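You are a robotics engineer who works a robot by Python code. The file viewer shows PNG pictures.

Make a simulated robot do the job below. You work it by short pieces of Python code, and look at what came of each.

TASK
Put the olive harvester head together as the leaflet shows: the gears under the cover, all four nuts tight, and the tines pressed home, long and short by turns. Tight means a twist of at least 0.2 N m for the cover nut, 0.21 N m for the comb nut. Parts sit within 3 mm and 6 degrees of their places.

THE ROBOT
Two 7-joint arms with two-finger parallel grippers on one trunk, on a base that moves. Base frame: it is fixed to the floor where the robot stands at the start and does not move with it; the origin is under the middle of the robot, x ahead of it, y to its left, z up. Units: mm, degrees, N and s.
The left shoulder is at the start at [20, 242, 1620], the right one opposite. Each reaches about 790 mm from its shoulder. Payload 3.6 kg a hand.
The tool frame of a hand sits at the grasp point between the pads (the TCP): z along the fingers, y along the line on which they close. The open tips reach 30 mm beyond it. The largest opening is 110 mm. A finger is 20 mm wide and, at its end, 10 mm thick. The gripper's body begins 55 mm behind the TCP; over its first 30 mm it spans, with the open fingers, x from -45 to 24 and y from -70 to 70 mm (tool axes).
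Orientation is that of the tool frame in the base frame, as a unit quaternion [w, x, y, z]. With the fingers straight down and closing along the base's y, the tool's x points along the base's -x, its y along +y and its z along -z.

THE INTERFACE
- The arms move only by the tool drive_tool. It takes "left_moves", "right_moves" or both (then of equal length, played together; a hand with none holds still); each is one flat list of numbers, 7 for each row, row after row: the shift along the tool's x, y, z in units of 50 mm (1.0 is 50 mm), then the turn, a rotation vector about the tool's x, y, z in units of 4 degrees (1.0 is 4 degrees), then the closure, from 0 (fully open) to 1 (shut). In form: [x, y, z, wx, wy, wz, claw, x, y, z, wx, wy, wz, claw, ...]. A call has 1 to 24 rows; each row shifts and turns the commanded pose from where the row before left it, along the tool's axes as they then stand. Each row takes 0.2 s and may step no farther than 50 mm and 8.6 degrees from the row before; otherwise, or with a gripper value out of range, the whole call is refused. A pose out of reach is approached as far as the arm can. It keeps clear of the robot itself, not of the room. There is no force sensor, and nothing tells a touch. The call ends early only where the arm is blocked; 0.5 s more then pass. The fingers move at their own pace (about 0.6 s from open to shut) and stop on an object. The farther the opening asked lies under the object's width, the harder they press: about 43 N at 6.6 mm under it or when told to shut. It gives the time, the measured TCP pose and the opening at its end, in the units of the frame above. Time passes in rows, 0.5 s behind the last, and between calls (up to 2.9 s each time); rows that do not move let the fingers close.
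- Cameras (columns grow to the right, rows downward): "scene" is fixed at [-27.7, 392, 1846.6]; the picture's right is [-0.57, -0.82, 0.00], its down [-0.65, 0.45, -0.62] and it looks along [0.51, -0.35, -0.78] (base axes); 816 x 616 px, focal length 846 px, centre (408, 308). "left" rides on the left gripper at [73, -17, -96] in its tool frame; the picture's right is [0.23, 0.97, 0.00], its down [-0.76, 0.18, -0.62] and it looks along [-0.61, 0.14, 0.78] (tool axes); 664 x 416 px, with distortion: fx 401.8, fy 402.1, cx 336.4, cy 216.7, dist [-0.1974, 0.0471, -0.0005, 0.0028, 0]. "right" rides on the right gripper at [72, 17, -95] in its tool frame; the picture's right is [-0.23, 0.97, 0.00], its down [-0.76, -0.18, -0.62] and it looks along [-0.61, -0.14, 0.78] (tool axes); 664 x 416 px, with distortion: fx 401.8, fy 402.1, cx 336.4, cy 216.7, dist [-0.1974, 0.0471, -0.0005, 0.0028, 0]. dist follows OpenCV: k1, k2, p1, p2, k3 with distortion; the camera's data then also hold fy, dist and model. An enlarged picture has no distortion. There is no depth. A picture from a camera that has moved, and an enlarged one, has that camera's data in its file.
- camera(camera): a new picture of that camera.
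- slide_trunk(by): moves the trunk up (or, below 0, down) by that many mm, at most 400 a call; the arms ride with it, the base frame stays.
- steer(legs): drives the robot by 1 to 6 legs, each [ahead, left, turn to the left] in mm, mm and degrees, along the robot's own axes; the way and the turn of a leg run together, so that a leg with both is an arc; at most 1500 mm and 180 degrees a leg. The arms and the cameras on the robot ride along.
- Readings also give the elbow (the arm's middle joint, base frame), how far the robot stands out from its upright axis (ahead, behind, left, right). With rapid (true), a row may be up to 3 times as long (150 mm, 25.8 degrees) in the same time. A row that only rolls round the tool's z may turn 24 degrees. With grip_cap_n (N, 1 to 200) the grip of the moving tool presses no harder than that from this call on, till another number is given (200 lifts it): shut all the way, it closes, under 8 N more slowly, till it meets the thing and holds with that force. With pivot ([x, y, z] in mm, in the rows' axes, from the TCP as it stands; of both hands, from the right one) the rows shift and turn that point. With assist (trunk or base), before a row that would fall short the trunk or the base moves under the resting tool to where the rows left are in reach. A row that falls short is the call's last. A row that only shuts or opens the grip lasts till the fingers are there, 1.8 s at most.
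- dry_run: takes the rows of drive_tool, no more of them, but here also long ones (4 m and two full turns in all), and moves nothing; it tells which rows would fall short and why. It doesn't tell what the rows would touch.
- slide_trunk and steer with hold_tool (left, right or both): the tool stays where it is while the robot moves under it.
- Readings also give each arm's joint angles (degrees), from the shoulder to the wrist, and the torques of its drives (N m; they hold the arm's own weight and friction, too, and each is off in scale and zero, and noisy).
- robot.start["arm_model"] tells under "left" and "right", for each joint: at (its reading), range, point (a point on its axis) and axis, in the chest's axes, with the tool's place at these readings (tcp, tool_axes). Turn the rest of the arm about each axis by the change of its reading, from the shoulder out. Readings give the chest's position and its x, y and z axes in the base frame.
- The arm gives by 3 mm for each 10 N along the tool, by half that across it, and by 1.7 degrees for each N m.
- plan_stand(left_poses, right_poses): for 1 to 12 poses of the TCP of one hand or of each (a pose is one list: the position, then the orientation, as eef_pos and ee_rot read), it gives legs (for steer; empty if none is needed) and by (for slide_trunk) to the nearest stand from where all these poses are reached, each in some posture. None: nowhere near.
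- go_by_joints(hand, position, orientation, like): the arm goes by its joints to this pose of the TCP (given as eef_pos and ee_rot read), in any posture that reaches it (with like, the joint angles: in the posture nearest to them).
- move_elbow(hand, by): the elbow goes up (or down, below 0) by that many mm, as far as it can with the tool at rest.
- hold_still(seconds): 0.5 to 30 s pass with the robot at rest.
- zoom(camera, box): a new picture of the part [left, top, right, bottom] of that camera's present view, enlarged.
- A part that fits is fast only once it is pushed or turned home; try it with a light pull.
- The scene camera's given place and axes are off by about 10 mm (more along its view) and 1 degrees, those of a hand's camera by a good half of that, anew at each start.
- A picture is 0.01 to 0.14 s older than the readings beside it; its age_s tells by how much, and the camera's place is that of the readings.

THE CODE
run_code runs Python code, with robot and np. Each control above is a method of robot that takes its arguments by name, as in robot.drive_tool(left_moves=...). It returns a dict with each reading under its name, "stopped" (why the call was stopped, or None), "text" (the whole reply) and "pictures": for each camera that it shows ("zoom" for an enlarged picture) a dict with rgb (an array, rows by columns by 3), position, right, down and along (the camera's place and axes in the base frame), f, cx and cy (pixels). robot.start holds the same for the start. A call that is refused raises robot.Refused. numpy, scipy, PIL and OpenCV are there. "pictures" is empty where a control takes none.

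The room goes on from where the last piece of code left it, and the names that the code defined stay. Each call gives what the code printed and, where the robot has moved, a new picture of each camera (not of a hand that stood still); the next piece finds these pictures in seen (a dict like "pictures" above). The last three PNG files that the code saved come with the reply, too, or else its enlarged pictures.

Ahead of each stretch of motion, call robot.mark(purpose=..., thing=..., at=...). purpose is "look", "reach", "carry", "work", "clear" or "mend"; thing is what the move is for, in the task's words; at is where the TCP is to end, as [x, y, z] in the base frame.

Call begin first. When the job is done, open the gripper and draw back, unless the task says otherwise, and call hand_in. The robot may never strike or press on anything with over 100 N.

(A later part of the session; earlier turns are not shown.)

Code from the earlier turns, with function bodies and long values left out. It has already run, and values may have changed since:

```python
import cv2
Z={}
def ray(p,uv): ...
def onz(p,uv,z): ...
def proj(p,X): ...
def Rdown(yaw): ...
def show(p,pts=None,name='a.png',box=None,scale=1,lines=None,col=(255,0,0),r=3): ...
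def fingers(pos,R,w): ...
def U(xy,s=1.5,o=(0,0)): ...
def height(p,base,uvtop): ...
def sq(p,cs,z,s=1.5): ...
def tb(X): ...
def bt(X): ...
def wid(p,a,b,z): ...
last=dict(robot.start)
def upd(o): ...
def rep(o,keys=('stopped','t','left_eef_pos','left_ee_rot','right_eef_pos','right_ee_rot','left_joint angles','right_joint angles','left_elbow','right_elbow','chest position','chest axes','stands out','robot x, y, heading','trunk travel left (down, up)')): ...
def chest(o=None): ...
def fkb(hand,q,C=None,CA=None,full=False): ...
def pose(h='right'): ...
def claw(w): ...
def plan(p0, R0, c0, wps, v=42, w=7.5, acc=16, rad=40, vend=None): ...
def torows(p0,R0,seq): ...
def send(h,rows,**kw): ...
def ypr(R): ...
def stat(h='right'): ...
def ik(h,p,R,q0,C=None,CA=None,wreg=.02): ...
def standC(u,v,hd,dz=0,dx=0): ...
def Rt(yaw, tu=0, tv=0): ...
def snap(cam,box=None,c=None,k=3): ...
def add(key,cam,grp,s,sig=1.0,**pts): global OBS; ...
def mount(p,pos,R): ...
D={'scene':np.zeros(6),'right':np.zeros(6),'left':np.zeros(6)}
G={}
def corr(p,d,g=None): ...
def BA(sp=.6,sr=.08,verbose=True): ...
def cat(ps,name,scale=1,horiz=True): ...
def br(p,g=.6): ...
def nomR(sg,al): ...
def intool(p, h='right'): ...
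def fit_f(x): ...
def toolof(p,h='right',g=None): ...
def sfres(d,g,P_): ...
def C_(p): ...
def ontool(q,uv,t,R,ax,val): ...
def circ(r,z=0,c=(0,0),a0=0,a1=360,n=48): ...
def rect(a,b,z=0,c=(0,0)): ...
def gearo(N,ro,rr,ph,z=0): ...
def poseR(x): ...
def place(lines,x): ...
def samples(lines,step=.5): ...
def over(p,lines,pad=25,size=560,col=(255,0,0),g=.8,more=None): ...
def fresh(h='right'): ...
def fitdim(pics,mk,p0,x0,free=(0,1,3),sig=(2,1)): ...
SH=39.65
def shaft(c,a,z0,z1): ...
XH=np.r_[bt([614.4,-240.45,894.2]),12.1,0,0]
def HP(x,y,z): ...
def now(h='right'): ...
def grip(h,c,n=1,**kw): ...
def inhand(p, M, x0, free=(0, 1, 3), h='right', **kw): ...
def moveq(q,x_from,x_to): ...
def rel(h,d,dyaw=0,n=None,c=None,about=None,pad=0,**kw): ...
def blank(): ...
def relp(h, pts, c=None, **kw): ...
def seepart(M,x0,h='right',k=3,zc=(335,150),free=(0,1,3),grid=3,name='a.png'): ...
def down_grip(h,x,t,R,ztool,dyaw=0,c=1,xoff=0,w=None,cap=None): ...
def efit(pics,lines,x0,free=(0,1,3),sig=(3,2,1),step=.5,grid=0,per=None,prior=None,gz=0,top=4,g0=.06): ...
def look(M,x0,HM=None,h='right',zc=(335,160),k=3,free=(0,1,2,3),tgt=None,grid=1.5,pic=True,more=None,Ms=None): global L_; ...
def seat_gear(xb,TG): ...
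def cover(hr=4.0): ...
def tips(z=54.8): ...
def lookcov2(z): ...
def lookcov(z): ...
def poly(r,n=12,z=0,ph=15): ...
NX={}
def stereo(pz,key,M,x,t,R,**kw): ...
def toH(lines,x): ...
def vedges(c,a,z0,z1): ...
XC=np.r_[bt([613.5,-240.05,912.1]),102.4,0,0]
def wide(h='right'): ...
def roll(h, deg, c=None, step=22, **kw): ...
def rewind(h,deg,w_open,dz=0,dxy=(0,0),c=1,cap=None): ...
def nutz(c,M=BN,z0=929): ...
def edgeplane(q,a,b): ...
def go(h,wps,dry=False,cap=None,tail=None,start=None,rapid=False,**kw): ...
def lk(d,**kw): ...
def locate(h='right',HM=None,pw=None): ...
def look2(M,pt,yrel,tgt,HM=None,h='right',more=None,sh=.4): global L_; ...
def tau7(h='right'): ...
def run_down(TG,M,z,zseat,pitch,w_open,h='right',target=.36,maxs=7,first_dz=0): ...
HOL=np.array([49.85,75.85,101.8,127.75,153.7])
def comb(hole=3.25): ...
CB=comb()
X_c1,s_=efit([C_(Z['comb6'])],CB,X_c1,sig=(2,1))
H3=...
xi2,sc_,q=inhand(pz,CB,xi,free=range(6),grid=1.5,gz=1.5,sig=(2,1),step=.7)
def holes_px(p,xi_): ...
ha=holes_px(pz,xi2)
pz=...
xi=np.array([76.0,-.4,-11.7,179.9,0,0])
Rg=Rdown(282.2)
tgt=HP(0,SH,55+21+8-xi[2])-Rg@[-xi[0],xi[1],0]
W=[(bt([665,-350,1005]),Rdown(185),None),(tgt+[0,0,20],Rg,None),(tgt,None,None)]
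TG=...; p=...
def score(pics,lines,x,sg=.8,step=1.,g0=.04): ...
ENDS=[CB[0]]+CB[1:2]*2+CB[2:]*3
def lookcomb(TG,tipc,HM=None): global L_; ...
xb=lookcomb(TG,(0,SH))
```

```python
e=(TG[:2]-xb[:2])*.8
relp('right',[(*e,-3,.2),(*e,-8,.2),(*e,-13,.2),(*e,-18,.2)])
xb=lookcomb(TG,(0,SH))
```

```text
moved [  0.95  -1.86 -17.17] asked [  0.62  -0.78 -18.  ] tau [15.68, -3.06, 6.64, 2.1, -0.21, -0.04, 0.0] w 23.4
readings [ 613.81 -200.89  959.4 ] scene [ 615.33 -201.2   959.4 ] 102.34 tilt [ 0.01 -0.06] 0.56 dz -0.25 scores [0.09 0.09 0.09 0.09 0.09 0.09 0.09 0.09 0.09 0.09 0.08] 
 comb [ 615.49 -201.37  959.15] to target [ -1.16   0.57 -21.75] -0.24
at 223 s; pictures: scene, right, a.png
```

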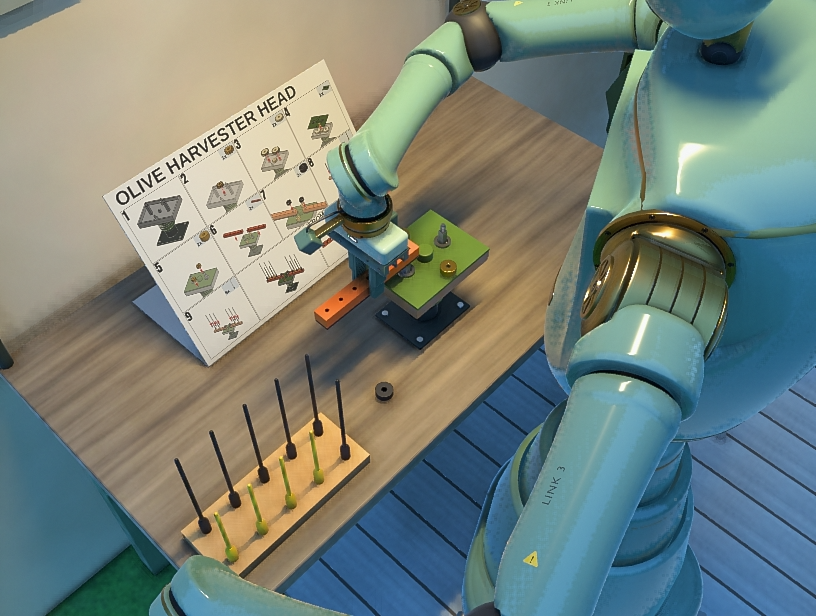

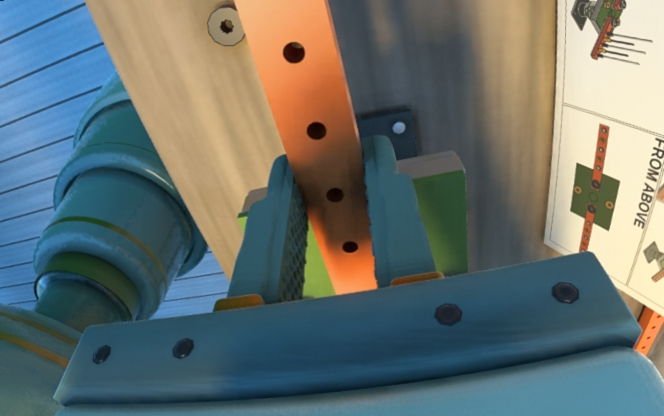

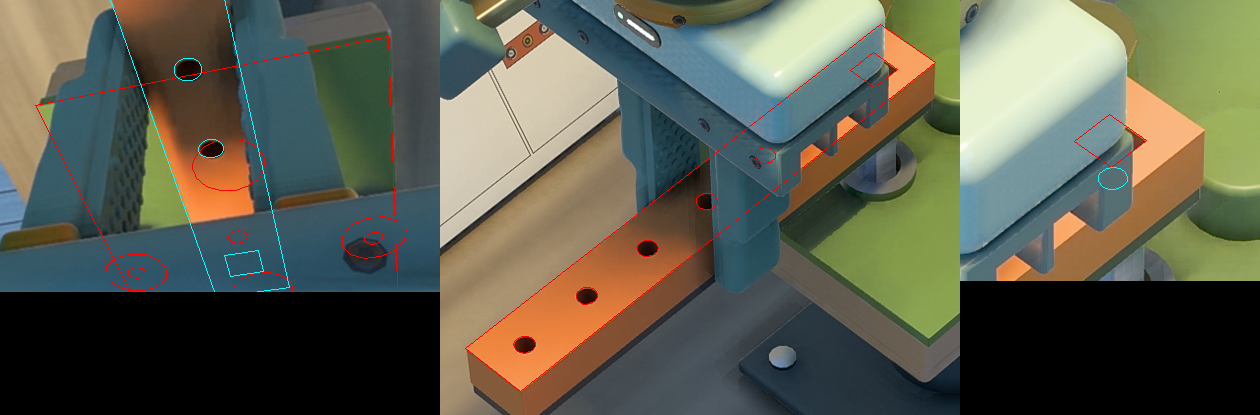

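```python
pa=snap('right',c=(250,215),k=6); pb=snap('right',c=(455,175),k=6); cat([br(pa,.7),br(pb,.7)],'a.png')
ph=snap('right',box=[200,20,460,270]); ha=holes_px(ph,xi); print(ha.T)
xi4,sc_,q=inhand(ph,CB[2:],xi,free=(0,1,2,3),grid=1,gz=1.5,sig=(2,1),step=.3); print(xi4,sc_)
```

```text
[[ 26.56   0.49 -25.47 -51.43]
 [ -0.23  -0.24  -0.27  -0.24]]
[ 76.34  -0.2  -11.71 180.03   0.     0.  ] 0.5553927087201854
at 223 s; pictures: a.png
```

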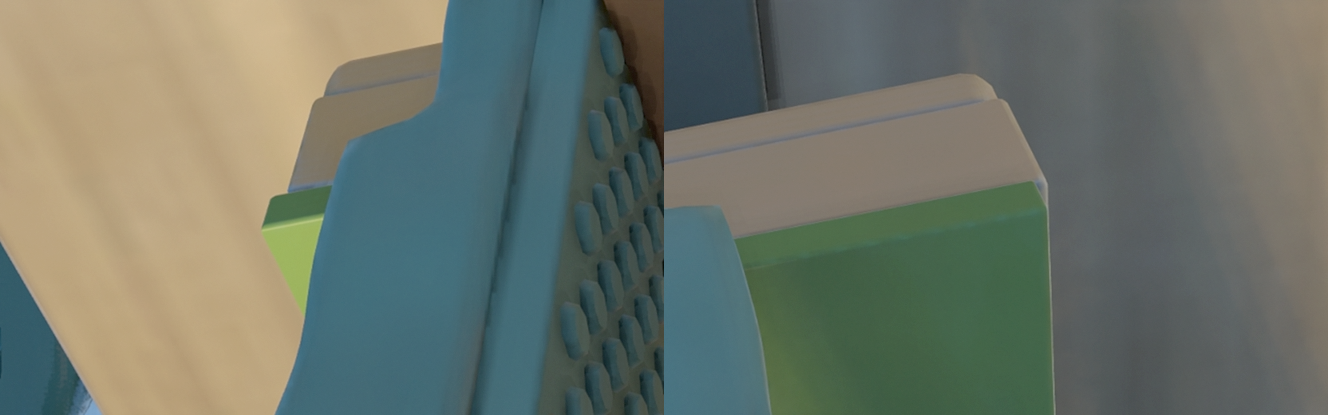

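```python
def CP(x,y,z=0): return XC[:3]+poseR(XC)@np.array([x,y,z],float)
def fuse(obs,xs,qs,pt,prior=1.0):
    t,R=toolof(obs[0][0]); A=np.eye(3)/prior**2; b=np.zeros(3)
    for p,uv,Y in obs:
        o,d=ray(C_(p),uv); M=np.eye(3)-np.outer(d,d); A+=M/.15**2; b+=M@(Y-o)/.15**2
    sh0=np.linalg.solve(A,b); Xh=t+R@pt
    d=xs[:3]-qs['position']; d/=np.linalg.norm(d); M=np.eye(3)-np.outer(d,d); A+=M/.25**2; b+=M@(xs[:3]-Xh)/.25**2
    sh=np.linalg.solve(A,b); print('hand only',tb(Xh+sh0),'fused',tb(Xh+sh),'scene ray at that z',tb(xs[:3]+d*((Xh+sh)[2]-xs[2])/d[2]),'shift',sh); return Xh+sh
xi=xi4; X=fuse([(pa,(261,231),CP(79.6,59.6)),(pb,(383,210),CP(79.6,-59.6))],xb,L_['qs'],np.array([-xi[0],xi[1],-xi[2]])); print(tb(TG[:3]-X)); blank()
```

```text
hand only [ 614.99 -200.61  959.07] fused [ 615.03 -200.61  959.25] scene ray at that z [ 615.43 -201.3   959.25] shift [ 0.82  0.21 -1.12]
[ -0.7   -0.19 -21.85]
at 223 s; pictures: a.png
```

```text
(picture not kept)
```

```python
e=bt([-.55,.1,0])[:2]
relp('right',[(*e,-1),(*e,-3),(*e,-6)])
xb=lookcomb(TG,(0,SH)); ph=snap('right',box=[200,20,460,270]); print(holes_px(ph,xi).T)
```

```text
moved [-0.49  1.01 -6.  ] asked [-0.55  0.1  -6.  ] tau [15.32, -2.54, 6.99, 2.02, -0.38, -0.1, -0.14] w 23.4
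readings [ 613.41 -200.24  953.47] scene [ 614.79 -200.59  953.47] 102.3 tilt [0.02 0.  ] 0.56 dz -1.0 scores [0.1  0.1  0.1  0.1  0.1  0.1  0.1  0.1  0.09 0.09 0.09] 
 comb [ 615.42 -201.25  952.47] to target [ -1.08   0.45 -15.07] -0.2
[[ 26.57   0.5  -25.47 -51.42]
 [ -0.23  -0.24  -0.28  -0.25]]
at 224 s; pictures: scene, right, a.png
```

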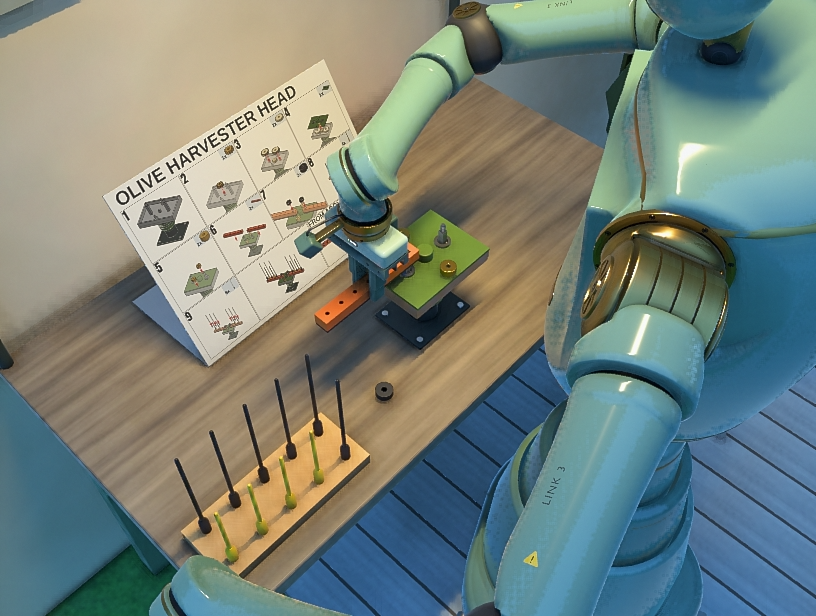

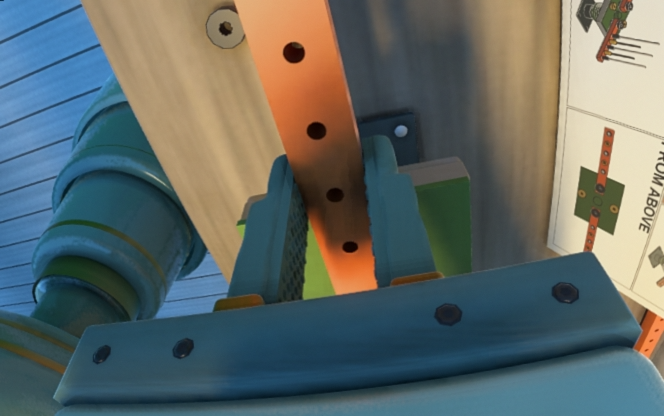

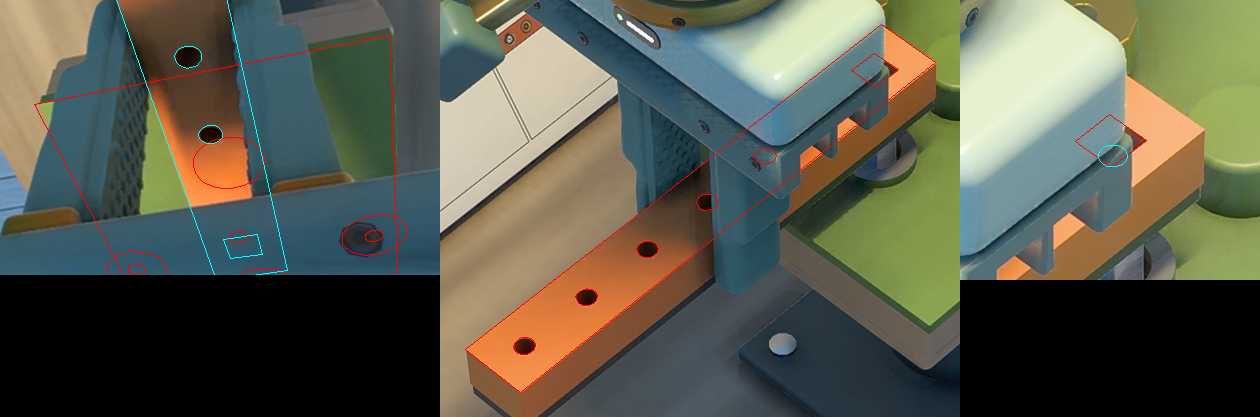

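```python
e=bt([-.2,-.1,0])[:2]
relp('right',[(*e,-4),(*e,-9),(*e,-13),(*e,-16.2)])
xb=lookcomb(TG,(0,SH)); ph=snap('right',box=[200,20,460,270]); print(holes_px(ph,xi).T)
```

```text
moved [  1.18  -1.01 -16.14] asked [ -0.2  -0.1 -16.2] tau [15.31, -3.46, 5.9, 2.01, -0.3, -0.09, -0.02] w 23.6
readings [ 614.68 -201.29  937.61] scene [ 614.92 -201.33  937.61] 102.26 tilt [-0.3   0.05] 0.55 dz 0.25 scores [0.05 0.05 0.06 0.06 0.06 0.06 0.07 0.07 0.06 0.06 0.06] 
 comb [ 614.76 -201.17  937.86] to target [-0.43  0.37 -0.46] -0.16
[[ 26.59   0.5  -25.51 -51.45]
 [ -0.24  -0.25  -0.26  -0.22]]
at 225 s; pictures: scene, right, a.png
```

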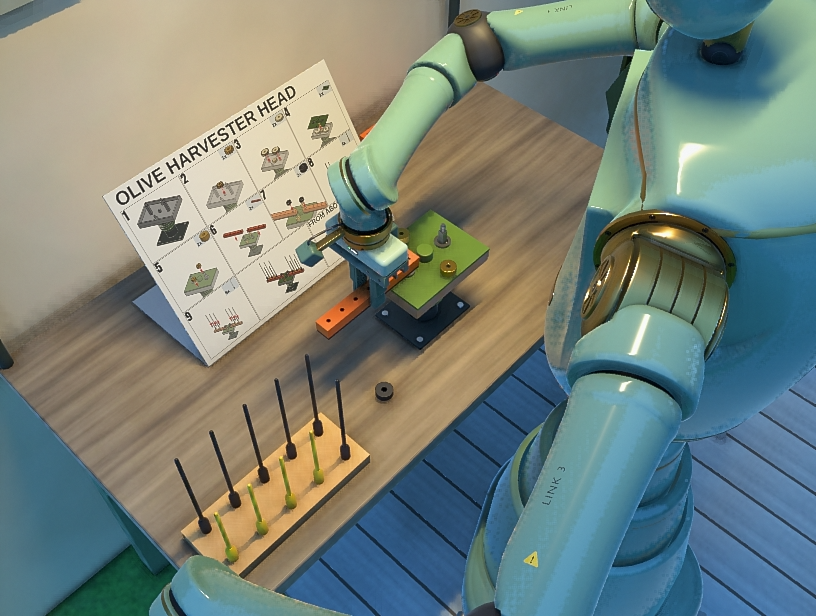

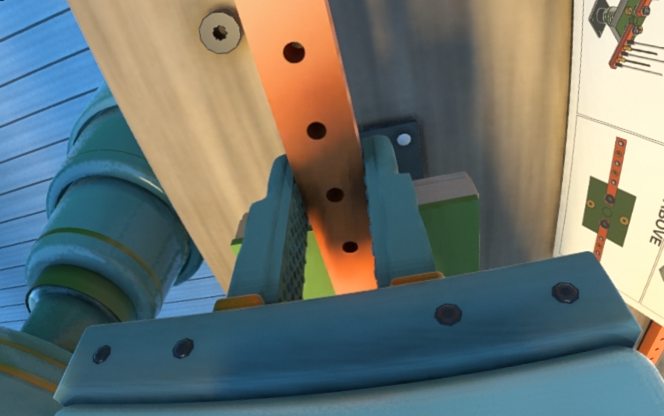

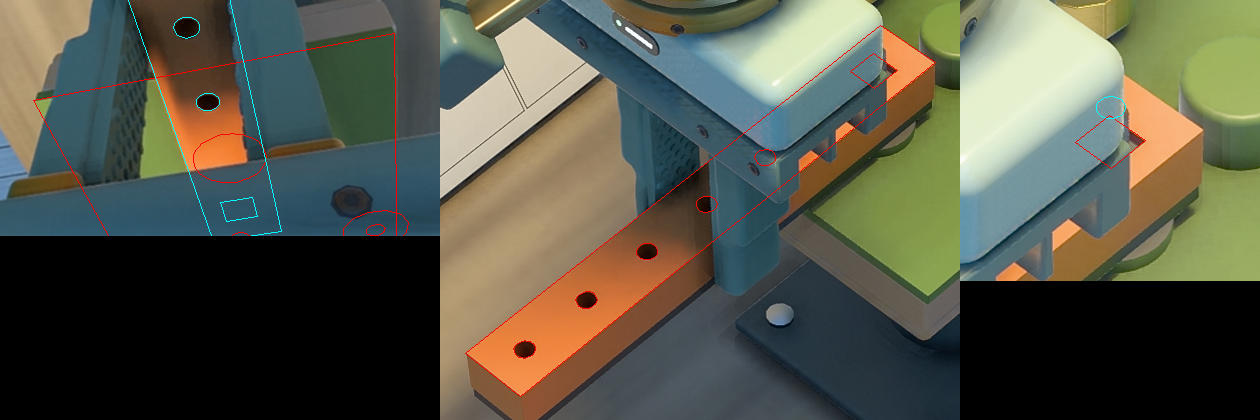

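```python
qs=C_(Z['s3']); print('scene floor line',[tb(onz(qs,uv,0)) for uv in ((52,611),(128,547))])
print('left cam floor line',[tb(onz(corr(Z['l0'],D['left'],G['l0']),uv,0)) for uv in ((300,136),(450,141),(620,152))],[tb(onz(corr(Z['l1'],D['left']),uv,0)) for uv in ((290,155),(450,159),(640,170))])
print('bench back edge',tb(onz(C_(Z['comb6']),U((205,415)),778)),tb(onz(C_(Z['comb6']),U((840,0)),778)),'post',tb(onz(C_(Z['blk2']),U((442,281)),778)),wid(C_(Z['blk2']),(397,281),(487,281),778),'k2',tb(NX['k2'][:3]))
pl=snap('left'); print('left now',[tb(onz(C_(pl),uv,0)) for uv in ((215,185),(300,232),(385,282))])
cat([pl,snap('scene',box=[0,440,240,616])],'a.png',scale=.8)
```

```text
scene floor line [array([1044.77,  460.46,    0.  ]), array([1046.49,  262.4 ,    0.  ])]
left cam floor line [array([1052.46,  311.  ,    0.  ]), array([1049.37,  870.28,    0.  ]), array([1044.59, 1596.39,    0.  ])] [array([1054.74,  292.44,    0.  ]), array([1046.37,  841.79,    0.  ]), array([1039.8 , 1603.14,    0.  ])]
bench back edge [1023.03 -486.76  778.  ] [1022.6  -688.99  778.  ] post [1008.48 -752.89  778.  ] 20.83647998607914 k2 [ 967.98 -719.79  794.43]
left now [array([1072.02,  375.22,    0.  ]), array([1059.87,  689.64,    0.  ]), array([1061.23, 1069.17,    0.  ])]
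at 225 s; pictures: a.png
```

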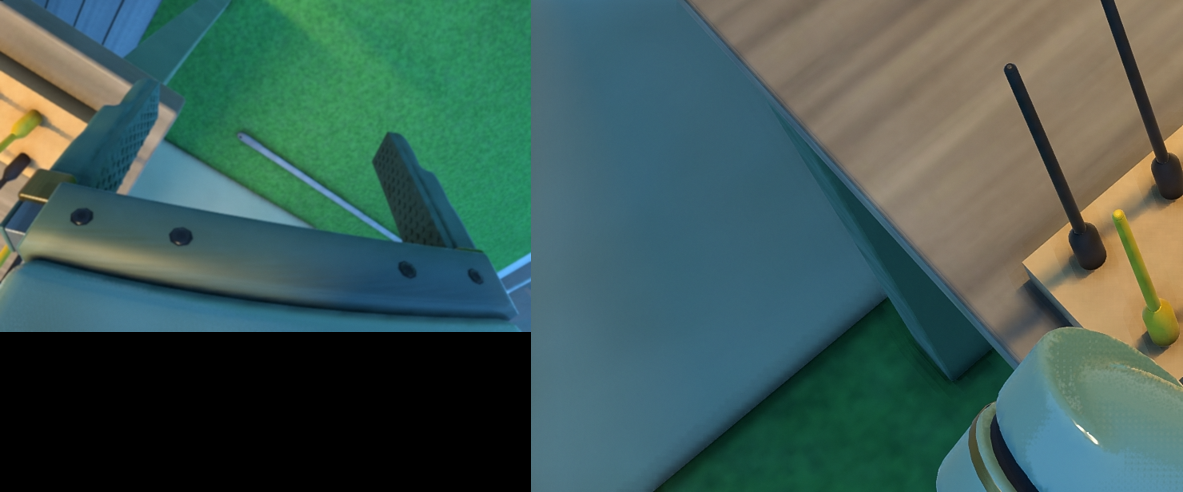

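```python
cat([br(snap('scene',box=[380,0,540,120]),.8),br(snap('scene',box=[0,300,140,420]),.8)],'a.png',scale=.8); show(br(Z['wall0'],.8),name='b.png',scale=1.3)
```

```text
at 225 s; pictures: a.png, b.png
```

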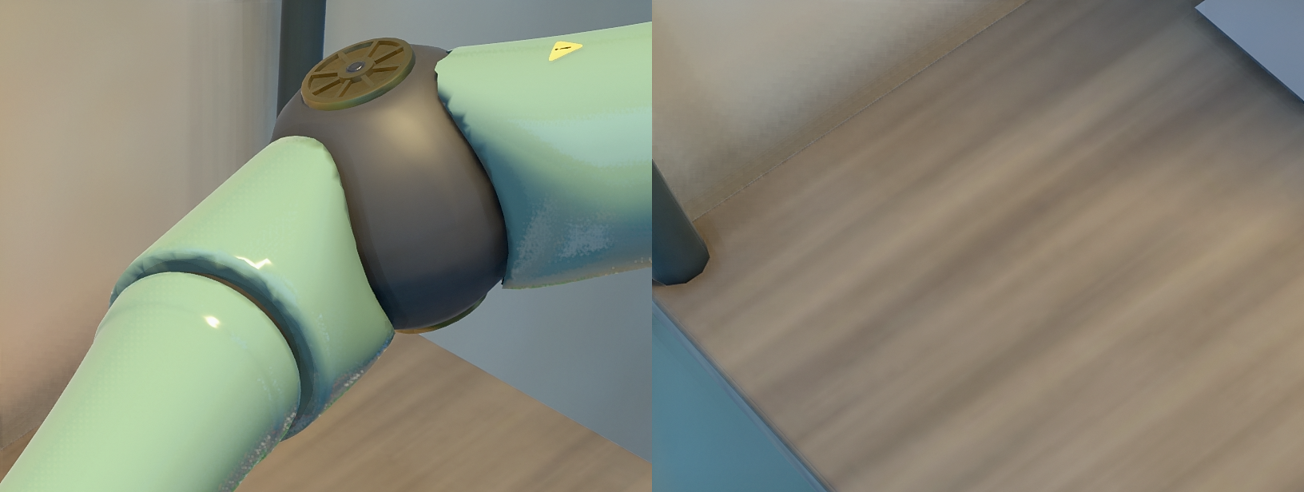

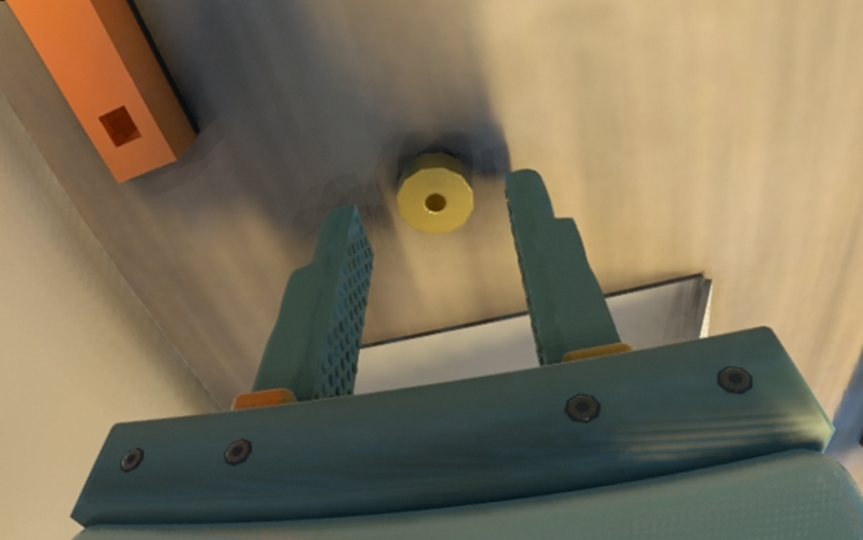

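```python
relp('right',[(0,0,-1)])
robot.mark(purpose='clear',thing='comb 1',at=list(HP(0,SH+76,115)))
grip('right',claw(42))
p,R=now()
W=[(np.r_[p[:2],1010],None,None),(bt([690,-330,1020]),Rdown(190),None),(bt([800,-520,1005]),Rdown(104),None)]
g=X_c1[:3]+poseR(X_c1)@[76,0,0]
robot.mark(purpose='reach',thing='comb 2',at=[g[0],g[1],812])
if go('right',W,dry=True,w=13):
    go('right',W,rad=35,w=13,rapid=True)
    o=upd(robot.slide_trunk(by=-100)); stat(); print(last['chest position'],'shoulder',tb(fkb('right',last['right_joint angles'],full=True)[2][1]),'left',tb(last['left_eef_pos']),last['stopped'])
qs=C_(snap('scene',c=(375,285),k=4.5)); xs,s2=efit([qs],ENDS,np.r_[TG,0,0],free=(2,3,4,5),grid=1.5,sig=(2,1),step=.7,g0=.04); print(tb(xs[:3]),xs[3],'tilt',tb([xs[4],xs[5],0]),s2); over(qs,place(CB,xs),size=900,pad=70).save('a.png')
```

```text
moved [-0.03  0.09 -0.48] asked [ 0.  0. -1.] tau [14.61, -3.32, 5.46, 1.44, -0.28, -0.01, -0.06] w 23.3
width 41.6 t 226.0
18 rows: every row is in reach
right t 230.2 pos [ 892.5 -342.5 1003.6] uvz [ 801.79 -520.58 1003.6 ] yaw,tilt [104.22  -0.4    0.12] w 41.6 
  q [87.4, 74.0, -98.4, 106.3, 111.2, -91.0, -7.7] tau [10.74, -0.43, 6.59, 0.45, -0.18, -0.1, -0.02]
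  cam-derived [ 894.07 -343.39 1003.24] [104.23  -0.36   0.1 ] err [ 3.43 -1.08 -1.76]
right t 231.9 pos [ 891.4 -342.9  904.3] uvz [ 800.63 -520.74  904.3 ] yaw,tilt [104.22  -0.16   0.01] w 41.6 
  q [65.4, 78.1, -68.9, 112.9, 109.8, -98.6, -3.4] tau [8.63, 4.06, 6.3, 0.42, -0.19, 0.04, -0.07]
[368.9, -226.5, 1183.8] shoulder [ 431.75 -510.48 1179.04] left [354.   322.55 811.  ] None
[ 614.33 -200.8   938.72] 101.60905788892227 tilt [-2.57  0.11  0.  ] 0.7440506021930846
at 232 s; pictures: scene, right, left, a.png
```

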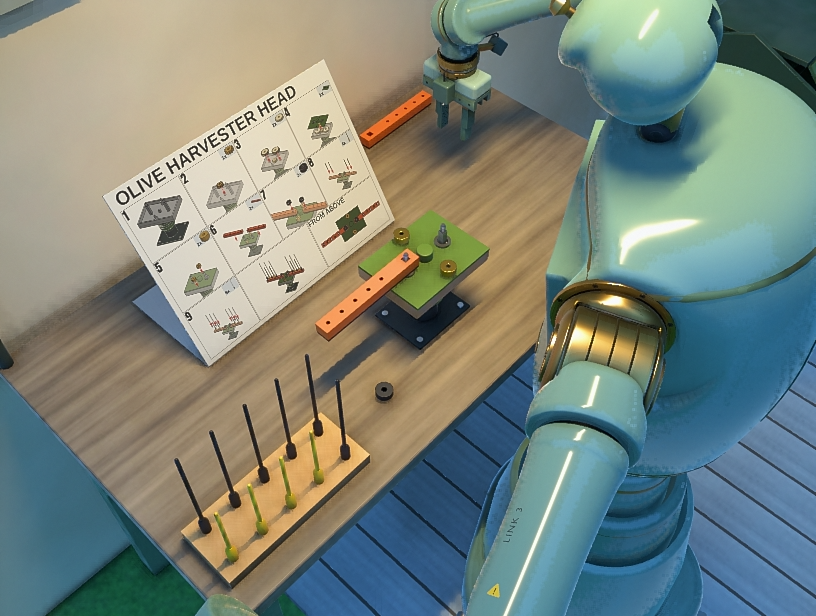

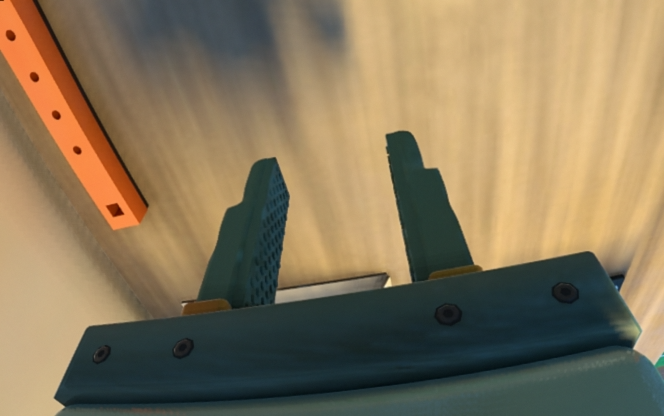

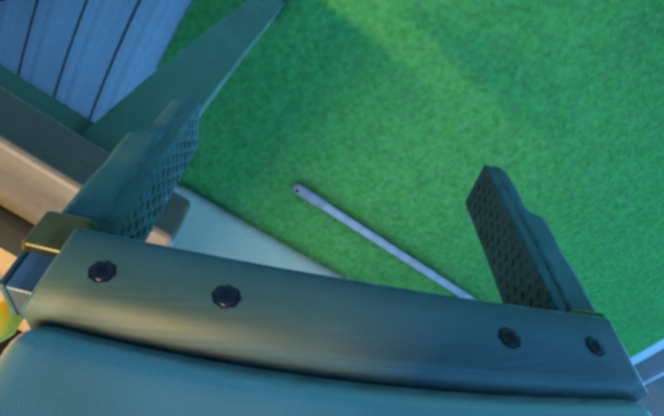

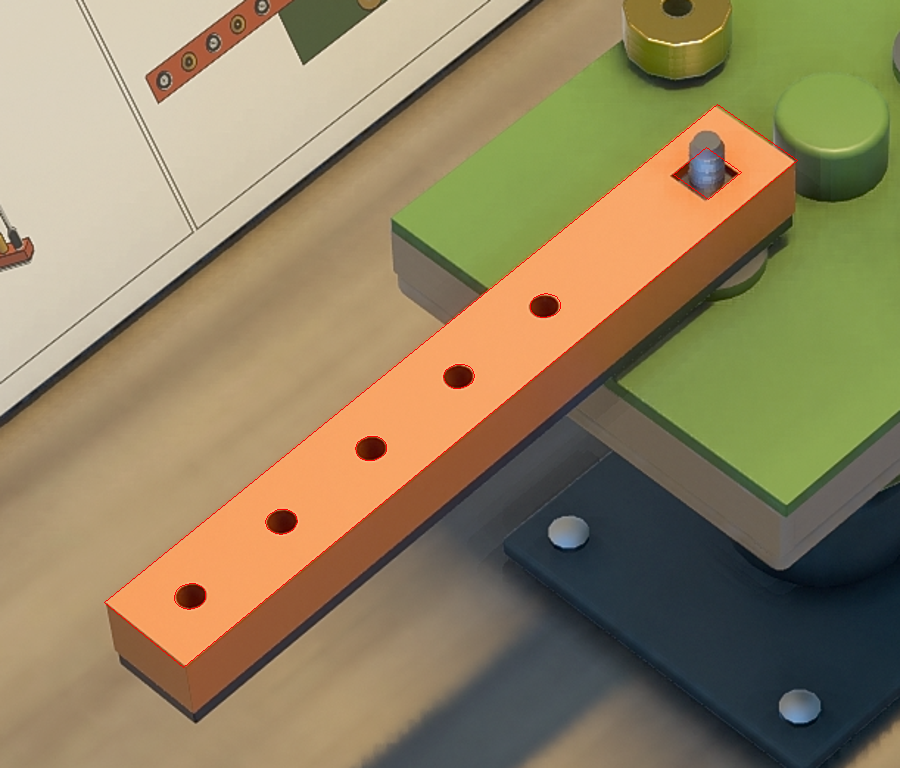

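```python
RC=Rt(X_c1[3]+180,7); Pg=np.r_[g[:2],791]; tcp=Pg-RC[:,2]*22; print(ypr(RC),tb(tcp))
W=[(tcp+bt([-12,0,60]),RC,claw(42)),(tcp+bt([-2,0,27]),None,None)]
if go('right',W,dry=True):
    go('right',W,vend=9,rad=30,v=34); pz=wide(); t,R=toolof(pz)
    x,s_=efit([C_(pz)],ENDS,X_c1,free=(0,1,2,3),grid=3,gz=2,sig=(2,1),step=.7); print(x,s_,R.T@(x[:3]-t),(x[3]-ypr(R)[0])%360); over(C_(pz),place(CB,x),size=500,more=fingers(t,R,42)).save('a.png')
    x2,s_=efit([C_(pz),C_(Z['comb6'])],ENDS,x,free=(0,1,2,3),sig=(2,1),step=.7); print(x2,s_)
```

```text
[104.08   7.     0.  ] [ 967.82 -550.    812.84]
7 rows: every row is in reach
right t 234.1 pos [1059.2 -338.   839.8] uvz [ 965.78 -550.83  839.8 ] yaw,tilt [103.93   6.84   0.05] w 41.6 
  q [64.8, 57.4, -64.1, 66.1, 97.5, -88.0, -35.1] tau [14.01, 5.48, 5.9, 1.45, -0.25, 0.1, 0.02]
  cam-derived [1059.4  -337.88  838.59] [104.04   6.86   0.  ] err [ 0.34 -0.7  -1.25]
[1045.66 -261.87  799.98  -75.96    0.      0.  ] 0.46424371831497235 [-77.24  -0.46  38.61] 179.99905832245503
[1045.37 -262.24  799.6   -75.92    0.      0.  ] 0.5123203127659123
at 234 s; pictures: scene, right, a.png
```

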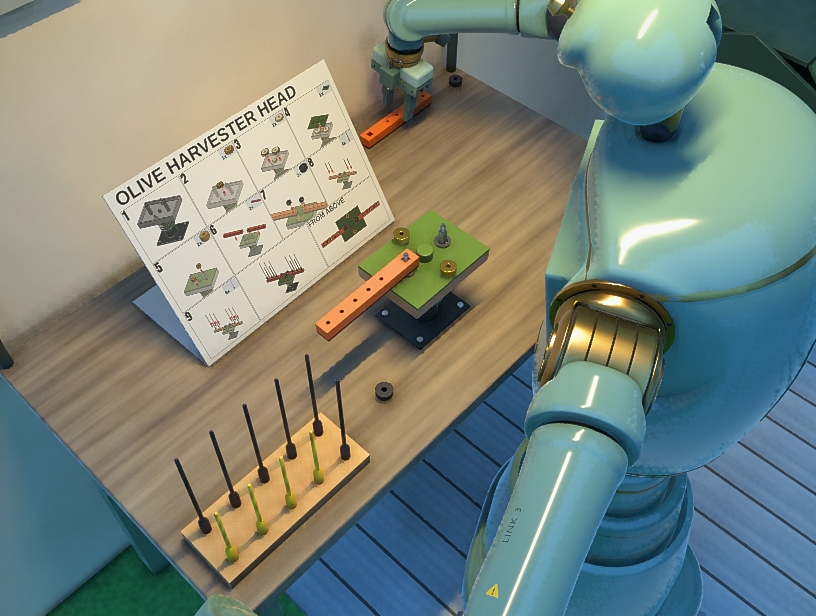

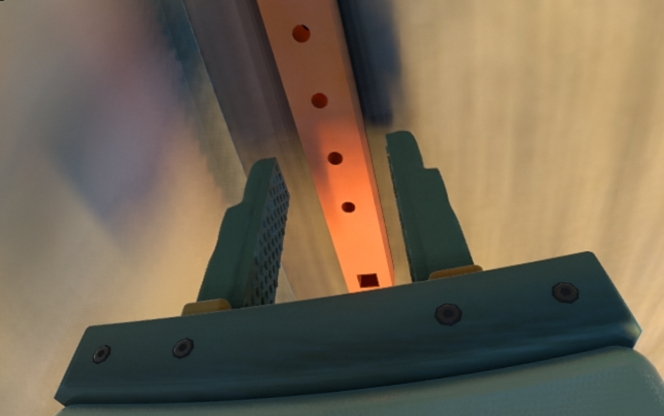

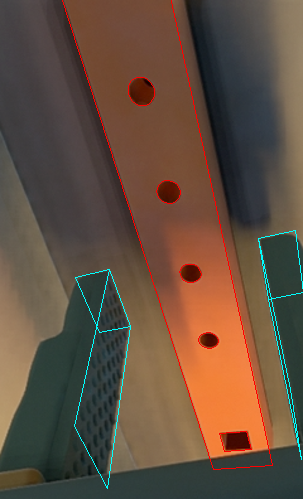

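```python
xm=x2.copy(); xm[2]-=8.6
w=down_grip('right',xm,t,R,22.7,0,xoff=-76,w=36)
robot.mark(purpose='carry',thing='comb 2',at=list(HP(0,-SH-76,54)))
relp('right',[bt([-1,0,4]),bt([-4,0,12]),bt([-9,0,21]),bt([-14,0,27])])
ph=snap('right',box=[200,20,460,270]); xi,sc_,q=inhand(ph,CB[2:]*3+CB[:1],[76,0,-13,180],free=(0,1,2,3),grid=2,gz=2,sig=(2,1),step=.4); print(xi,sc_)
xi6,sc_,q=inhand(ph,CB[2:]*3+CB[:1],xi,free=range(6),sig=(2,1),step=.4); print(xi6,sc_); print(holes_px(ph,xi).T); over(q,place(CB,xi6),size=450).save('a.png')
```

```text
right t 235.6 pos [1059.8 -336.5  815.1] uvz [ 966.68 -549.49  815.1 ] yaw,tilt [104.12   7.3   -0.31] w 23.5 
  q [63.0, 55.1, -64.2, 62.6, 95.0, -84.4, -37.6] tau [13.55, 4.98, 5.08, 0.81, -0.14, -0.17, -0.01]
moved [-13.86  -1.23  26.07] asked [-14.   0.  27.] tau [13.61, 5.15, 6.44, 0.88, -0.14, -0.05, -0.07] w 23.5
[ 76.59  -0.38 -13.26 179.78   0.     0.  ] 0.3092736926217519
[ 76.83  -0.32 -12.64 179.88   0.03  -0.74] 0.31307872825107125
[[ 27.01   0.81 -25.29 -51.2 ]
 [ -0.2   -0.06   0.02   0.13]]
at 237 s; pictures: scene, right, a.png
```

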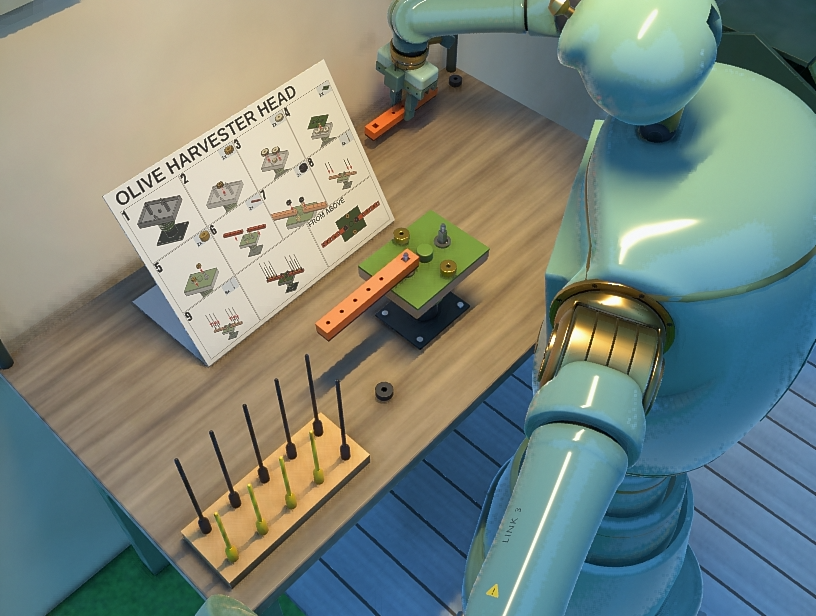

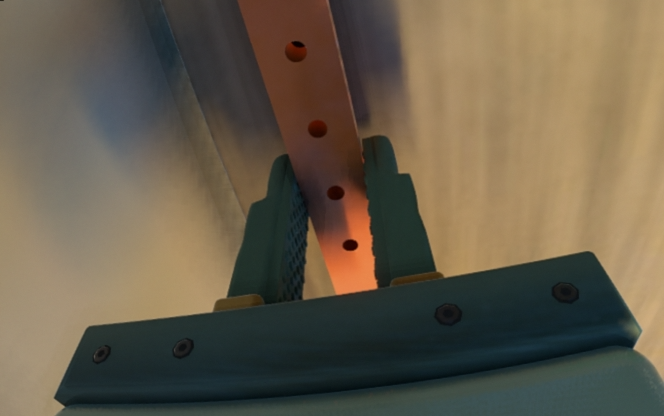

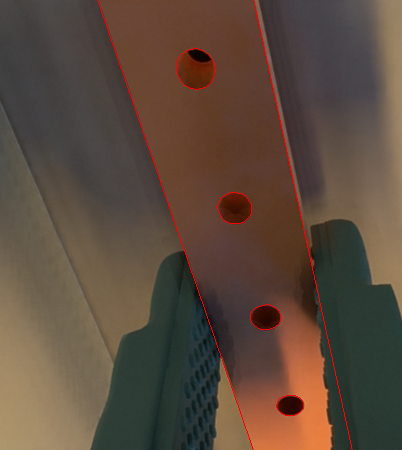

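```python
xi=np.array([76.6,-.15,-12.8,179.8,0,0]); Rg=Rdown(102.1+.2); ha=holes_px(ph,xi)
W=[(bt([900,-548,875]),Rt(104,3),None),(bt([780,-510,905]),Rg,None)]
if go('right',W,dry=True,v=32,acc=10):
    go('right',W,v=32,acc=10)
    o=upd(robot.slide_trunk(by=100)); stat(); print(o['stopped'],last['chest position'])
    ph=snap('right',box=[200,20,460,270]); print((holes_px(ph,xi)-ha).T)
    tgt=HP(0,-SH,55+21+8-xi[2])-Rg@[-xi[0],xi[1],0]; W=[(tgt+[0,0,16],Rg,None),(tgt,None,None)]
    if last['right_grip_width']>22 and go('right',W,dry=True,v=32,acc=10):
        go('right',W,vend=7,rad=30,v=32,acc=10); TG=np.r_[HP(0,-SH,22.2+21),282.1]; xb=lookcomb(TG,(0,-SH))
```

```text
9 rows: every row is in reach
right t 238.9 pos [ 867.3 -335.1  906.1] uvz [ 778.68 -508.1   906.1 ] yaw,tilt [102.5    0.19   0.31] w 23.5 
  q [62.3, 78.6, -66.3, 118.4, 108.6, -99.0, 3.4] tau [8.72, 5.02, 6.61, 0.62, -0.03, -0.06, -0.07]
  cam-derived [ 869.04 -335.26  905.96] [102.39   0.12   0.26] err [0.05 1.43 0.96]
right t 240.7 pos [ 868.6 -336.5 1005.9] uvz [ 779.66 -509.74 1005.9 ] yaw,tilt [102.5    0.12   0.39] w 23.5 
  q [53.2, 73.3, -58.4, 112.5, 109.6, -104.3, 3.1] tau [10.42, 6.12, 7.08, 1.5, -0.03, -0.11, 0.01]
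None [347.3, -241.5, 1284.3]
[[ 0.05  0.03  0.01  0.03]
 [ 0.03  0.01 -0.    0.04]]
11 rows: every row is in reach
right t 243.3 pos [ 676.1 -219.2  992.9] uvz [ 615.75 -354.98  992.9 ] yaw,tilt [102.34  -0.36   0.44] w 23.5 
  q [60.2, 49.2, -75.6, 135.1, 106.3, -118.5, 55.9] tau [10.5, 0.88, 5.4, 2.8, -0.14, 0.01, -0.06]
  cam-derived [ 677.47 -220.95  992.62] [102.34  -0.41   0.19] err [2.03 0.14 1.62]
readings [ 615.85 -279.32  980.35] scene [ 615.25 -278.78  980.35] 282.04 tilt [ 0.63 -0.01] 0.53 dz 0.0 scores [0.13 0.14 0.17 0.2  0.23 0.23 0.22 0.2  0.18 0.18 0.17] 
 comb [ 615.25 -278.78  980.35] to target [ -0.78  -1.32 -42.95] 0.06
at 243 s; pictures: scene, right, left, a.png
```

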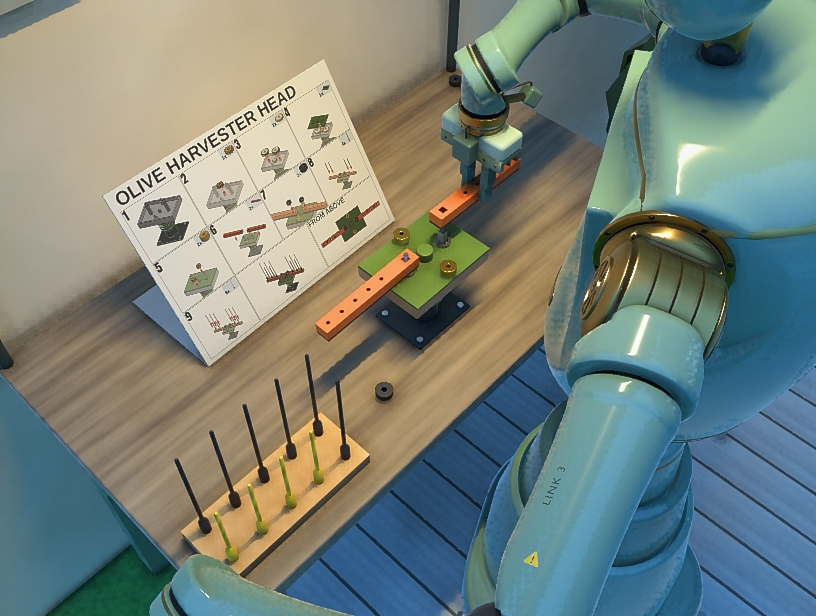

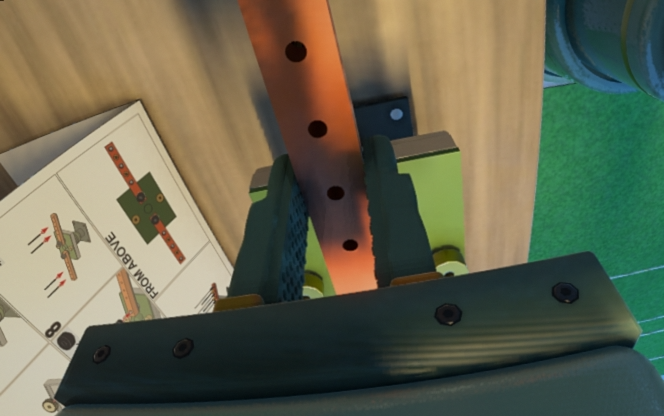

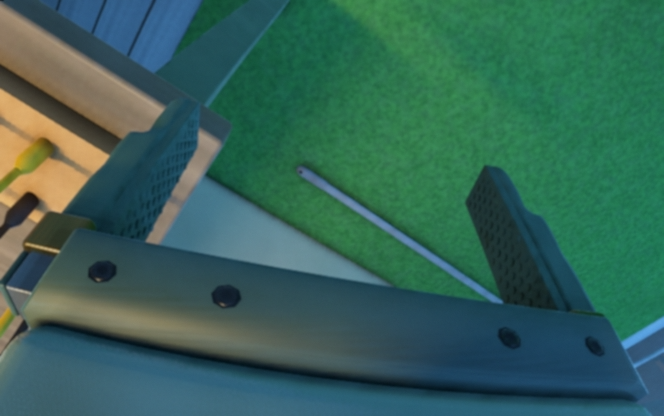

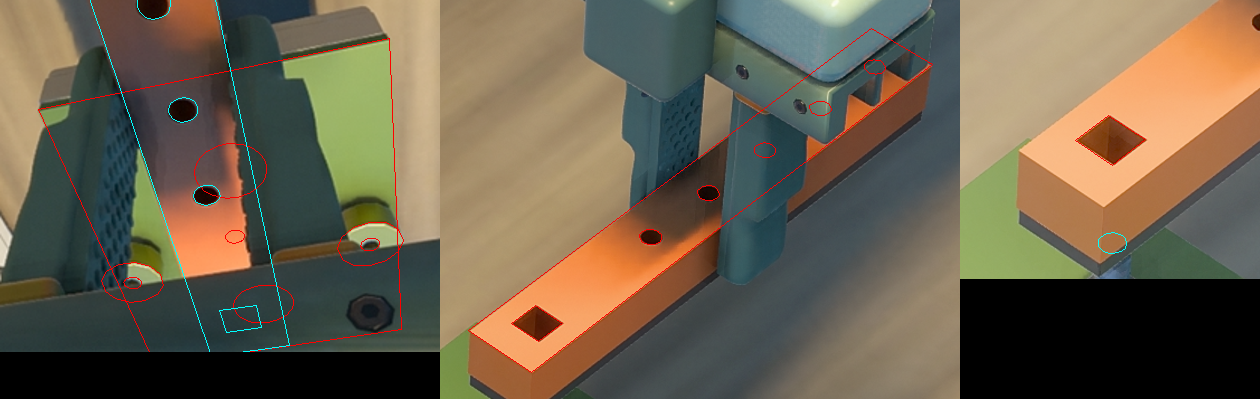

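```python
e=bt([-.7,-1.3,0])[:2]
relp('right',[(*e,-4),(*e,-10),(*e,-16),(*e,-20.5)])
xb=lookcomb(TG,(0,-SH))
```

```text
moved [ -1.7   -0.86 -21.61] asked [ -0.7  -1.3 -20.5] tau [10.25, 1.62, 5.16, 3.18, -0.13, 0.01, -0.01] w 23.5
readings [ 614.14 -280.17  958.8 ] scene [ 614.21 -280.1   958.8 ] 282.02 tilt [ 0.54 -0.04] 0.53 dz 0.25 scores [0.07 0.08 0.08 0.08 0.09 0.09 0.09 0.09 0.09 0.09 0.09] 
 comb [ 614.05 -279.92  959.05] to target [  0.42  -0.18 -21.65] 0.08
at 245 s; pictures: scene, right, a.png
```

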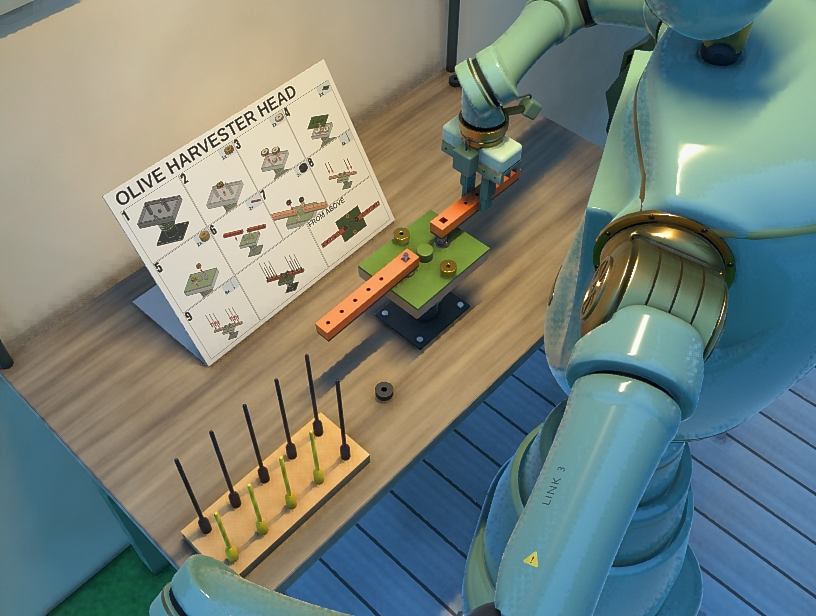

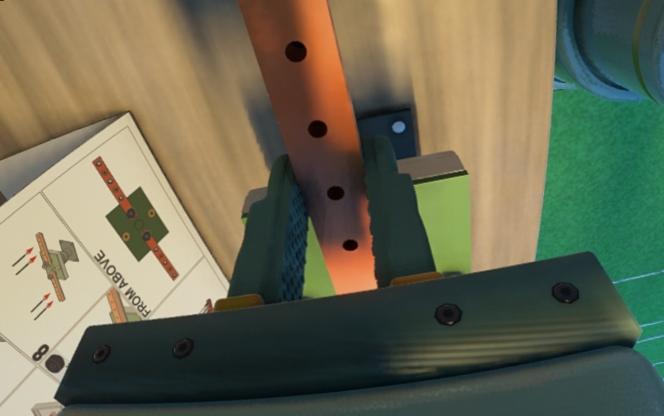

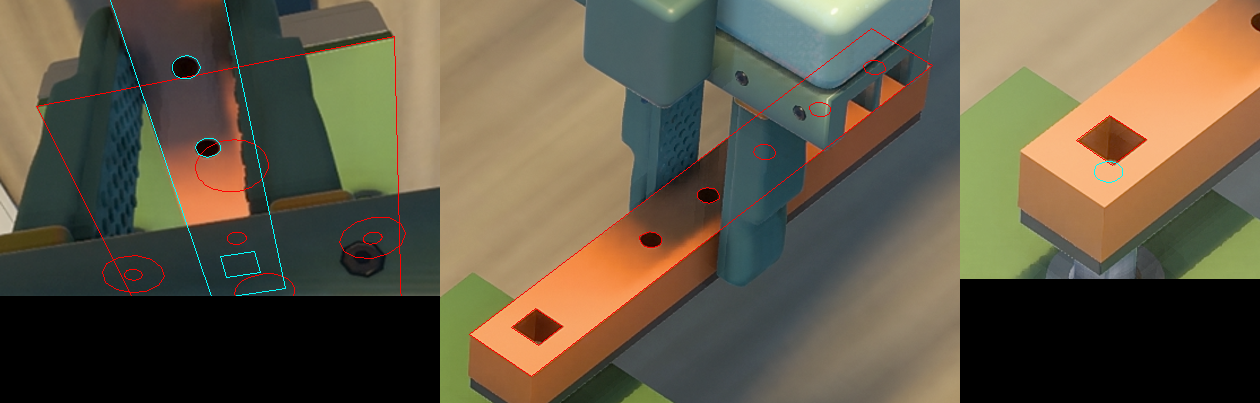

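```python
e=bt([.2,-.25,0])[:2]
relp('right',[(*e,-1),(*e,-3),(*e,-6)])
xb=lookcomb(TG,(0,-SH)); ph=snap('right',box=[200,20,460,270]); dh=holes_px(ph,xi)-ha; print(dh.T)
if np.abs(dh).max()<.25 and xb[2]<954.5:
    dz=937.0-xb[2]; e=(TG[:2]-xb[:2])*.4
    relp('right',[(*e,dz*f) for f in (.25,.55,.8,1)])
    xb=lookcomb(TG,(0,-SH)); ph=snap('right',box=[200,20,460,270]); print((holes_px(ph,xi)-ha).T)
```

```text
moved [ 0.11 -0.29 -5.15] asked [ 0.2  -0.25 -6.  ] tau [11.08, 0.63, 5.55, 2.79, -0.14, 0.09, -0.01] w 23.5
readings [ 614.8  -280.56  953.03] scene [ 614.98 -280.51  953.03] 281.64 tilt [ 0.43 -0.12] 0.51 dz 0.5 scores [0.07 0.07 0.07 0.07 0.09 0.1  0.11 0.1  0.1  0.1  0.09] 
 comb [ 614.66 -280.14  953.53] to target [ -0.19   0.04 -16.13] 0.46
[[ 0.07  0.03  0.01  0.04]
 [-0.03 -0.02  0.01  0.05]]
moved [ -0.28  -0.48 -15.61] asked [ -0.08   0.02 -16.53] tau [9.52, 0.59, 5.25, 3.12, -0.36, 0.28, -0.02] w 23.5
readings [ 614.66 -281.01  937.62] scene [ 614.95 -280.67  937.62] 281.57 tilt [ 0.31 -0.16] 0.5 dz 0.25 scores [0.04 0.04 0.04 0.04 0.06 0.07 0.08 0.07 0.06 0.07 0.07] 
 comb [ 614.8  -280.49  937.87] to target [-0.33  0.39 -0.47] 0.53
[[ 0.09  0.03  0.01  0.03]
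 [-0.04 -0.02  0.01  0.05]]
at 246 s; pictures: scene, right, a.png
```

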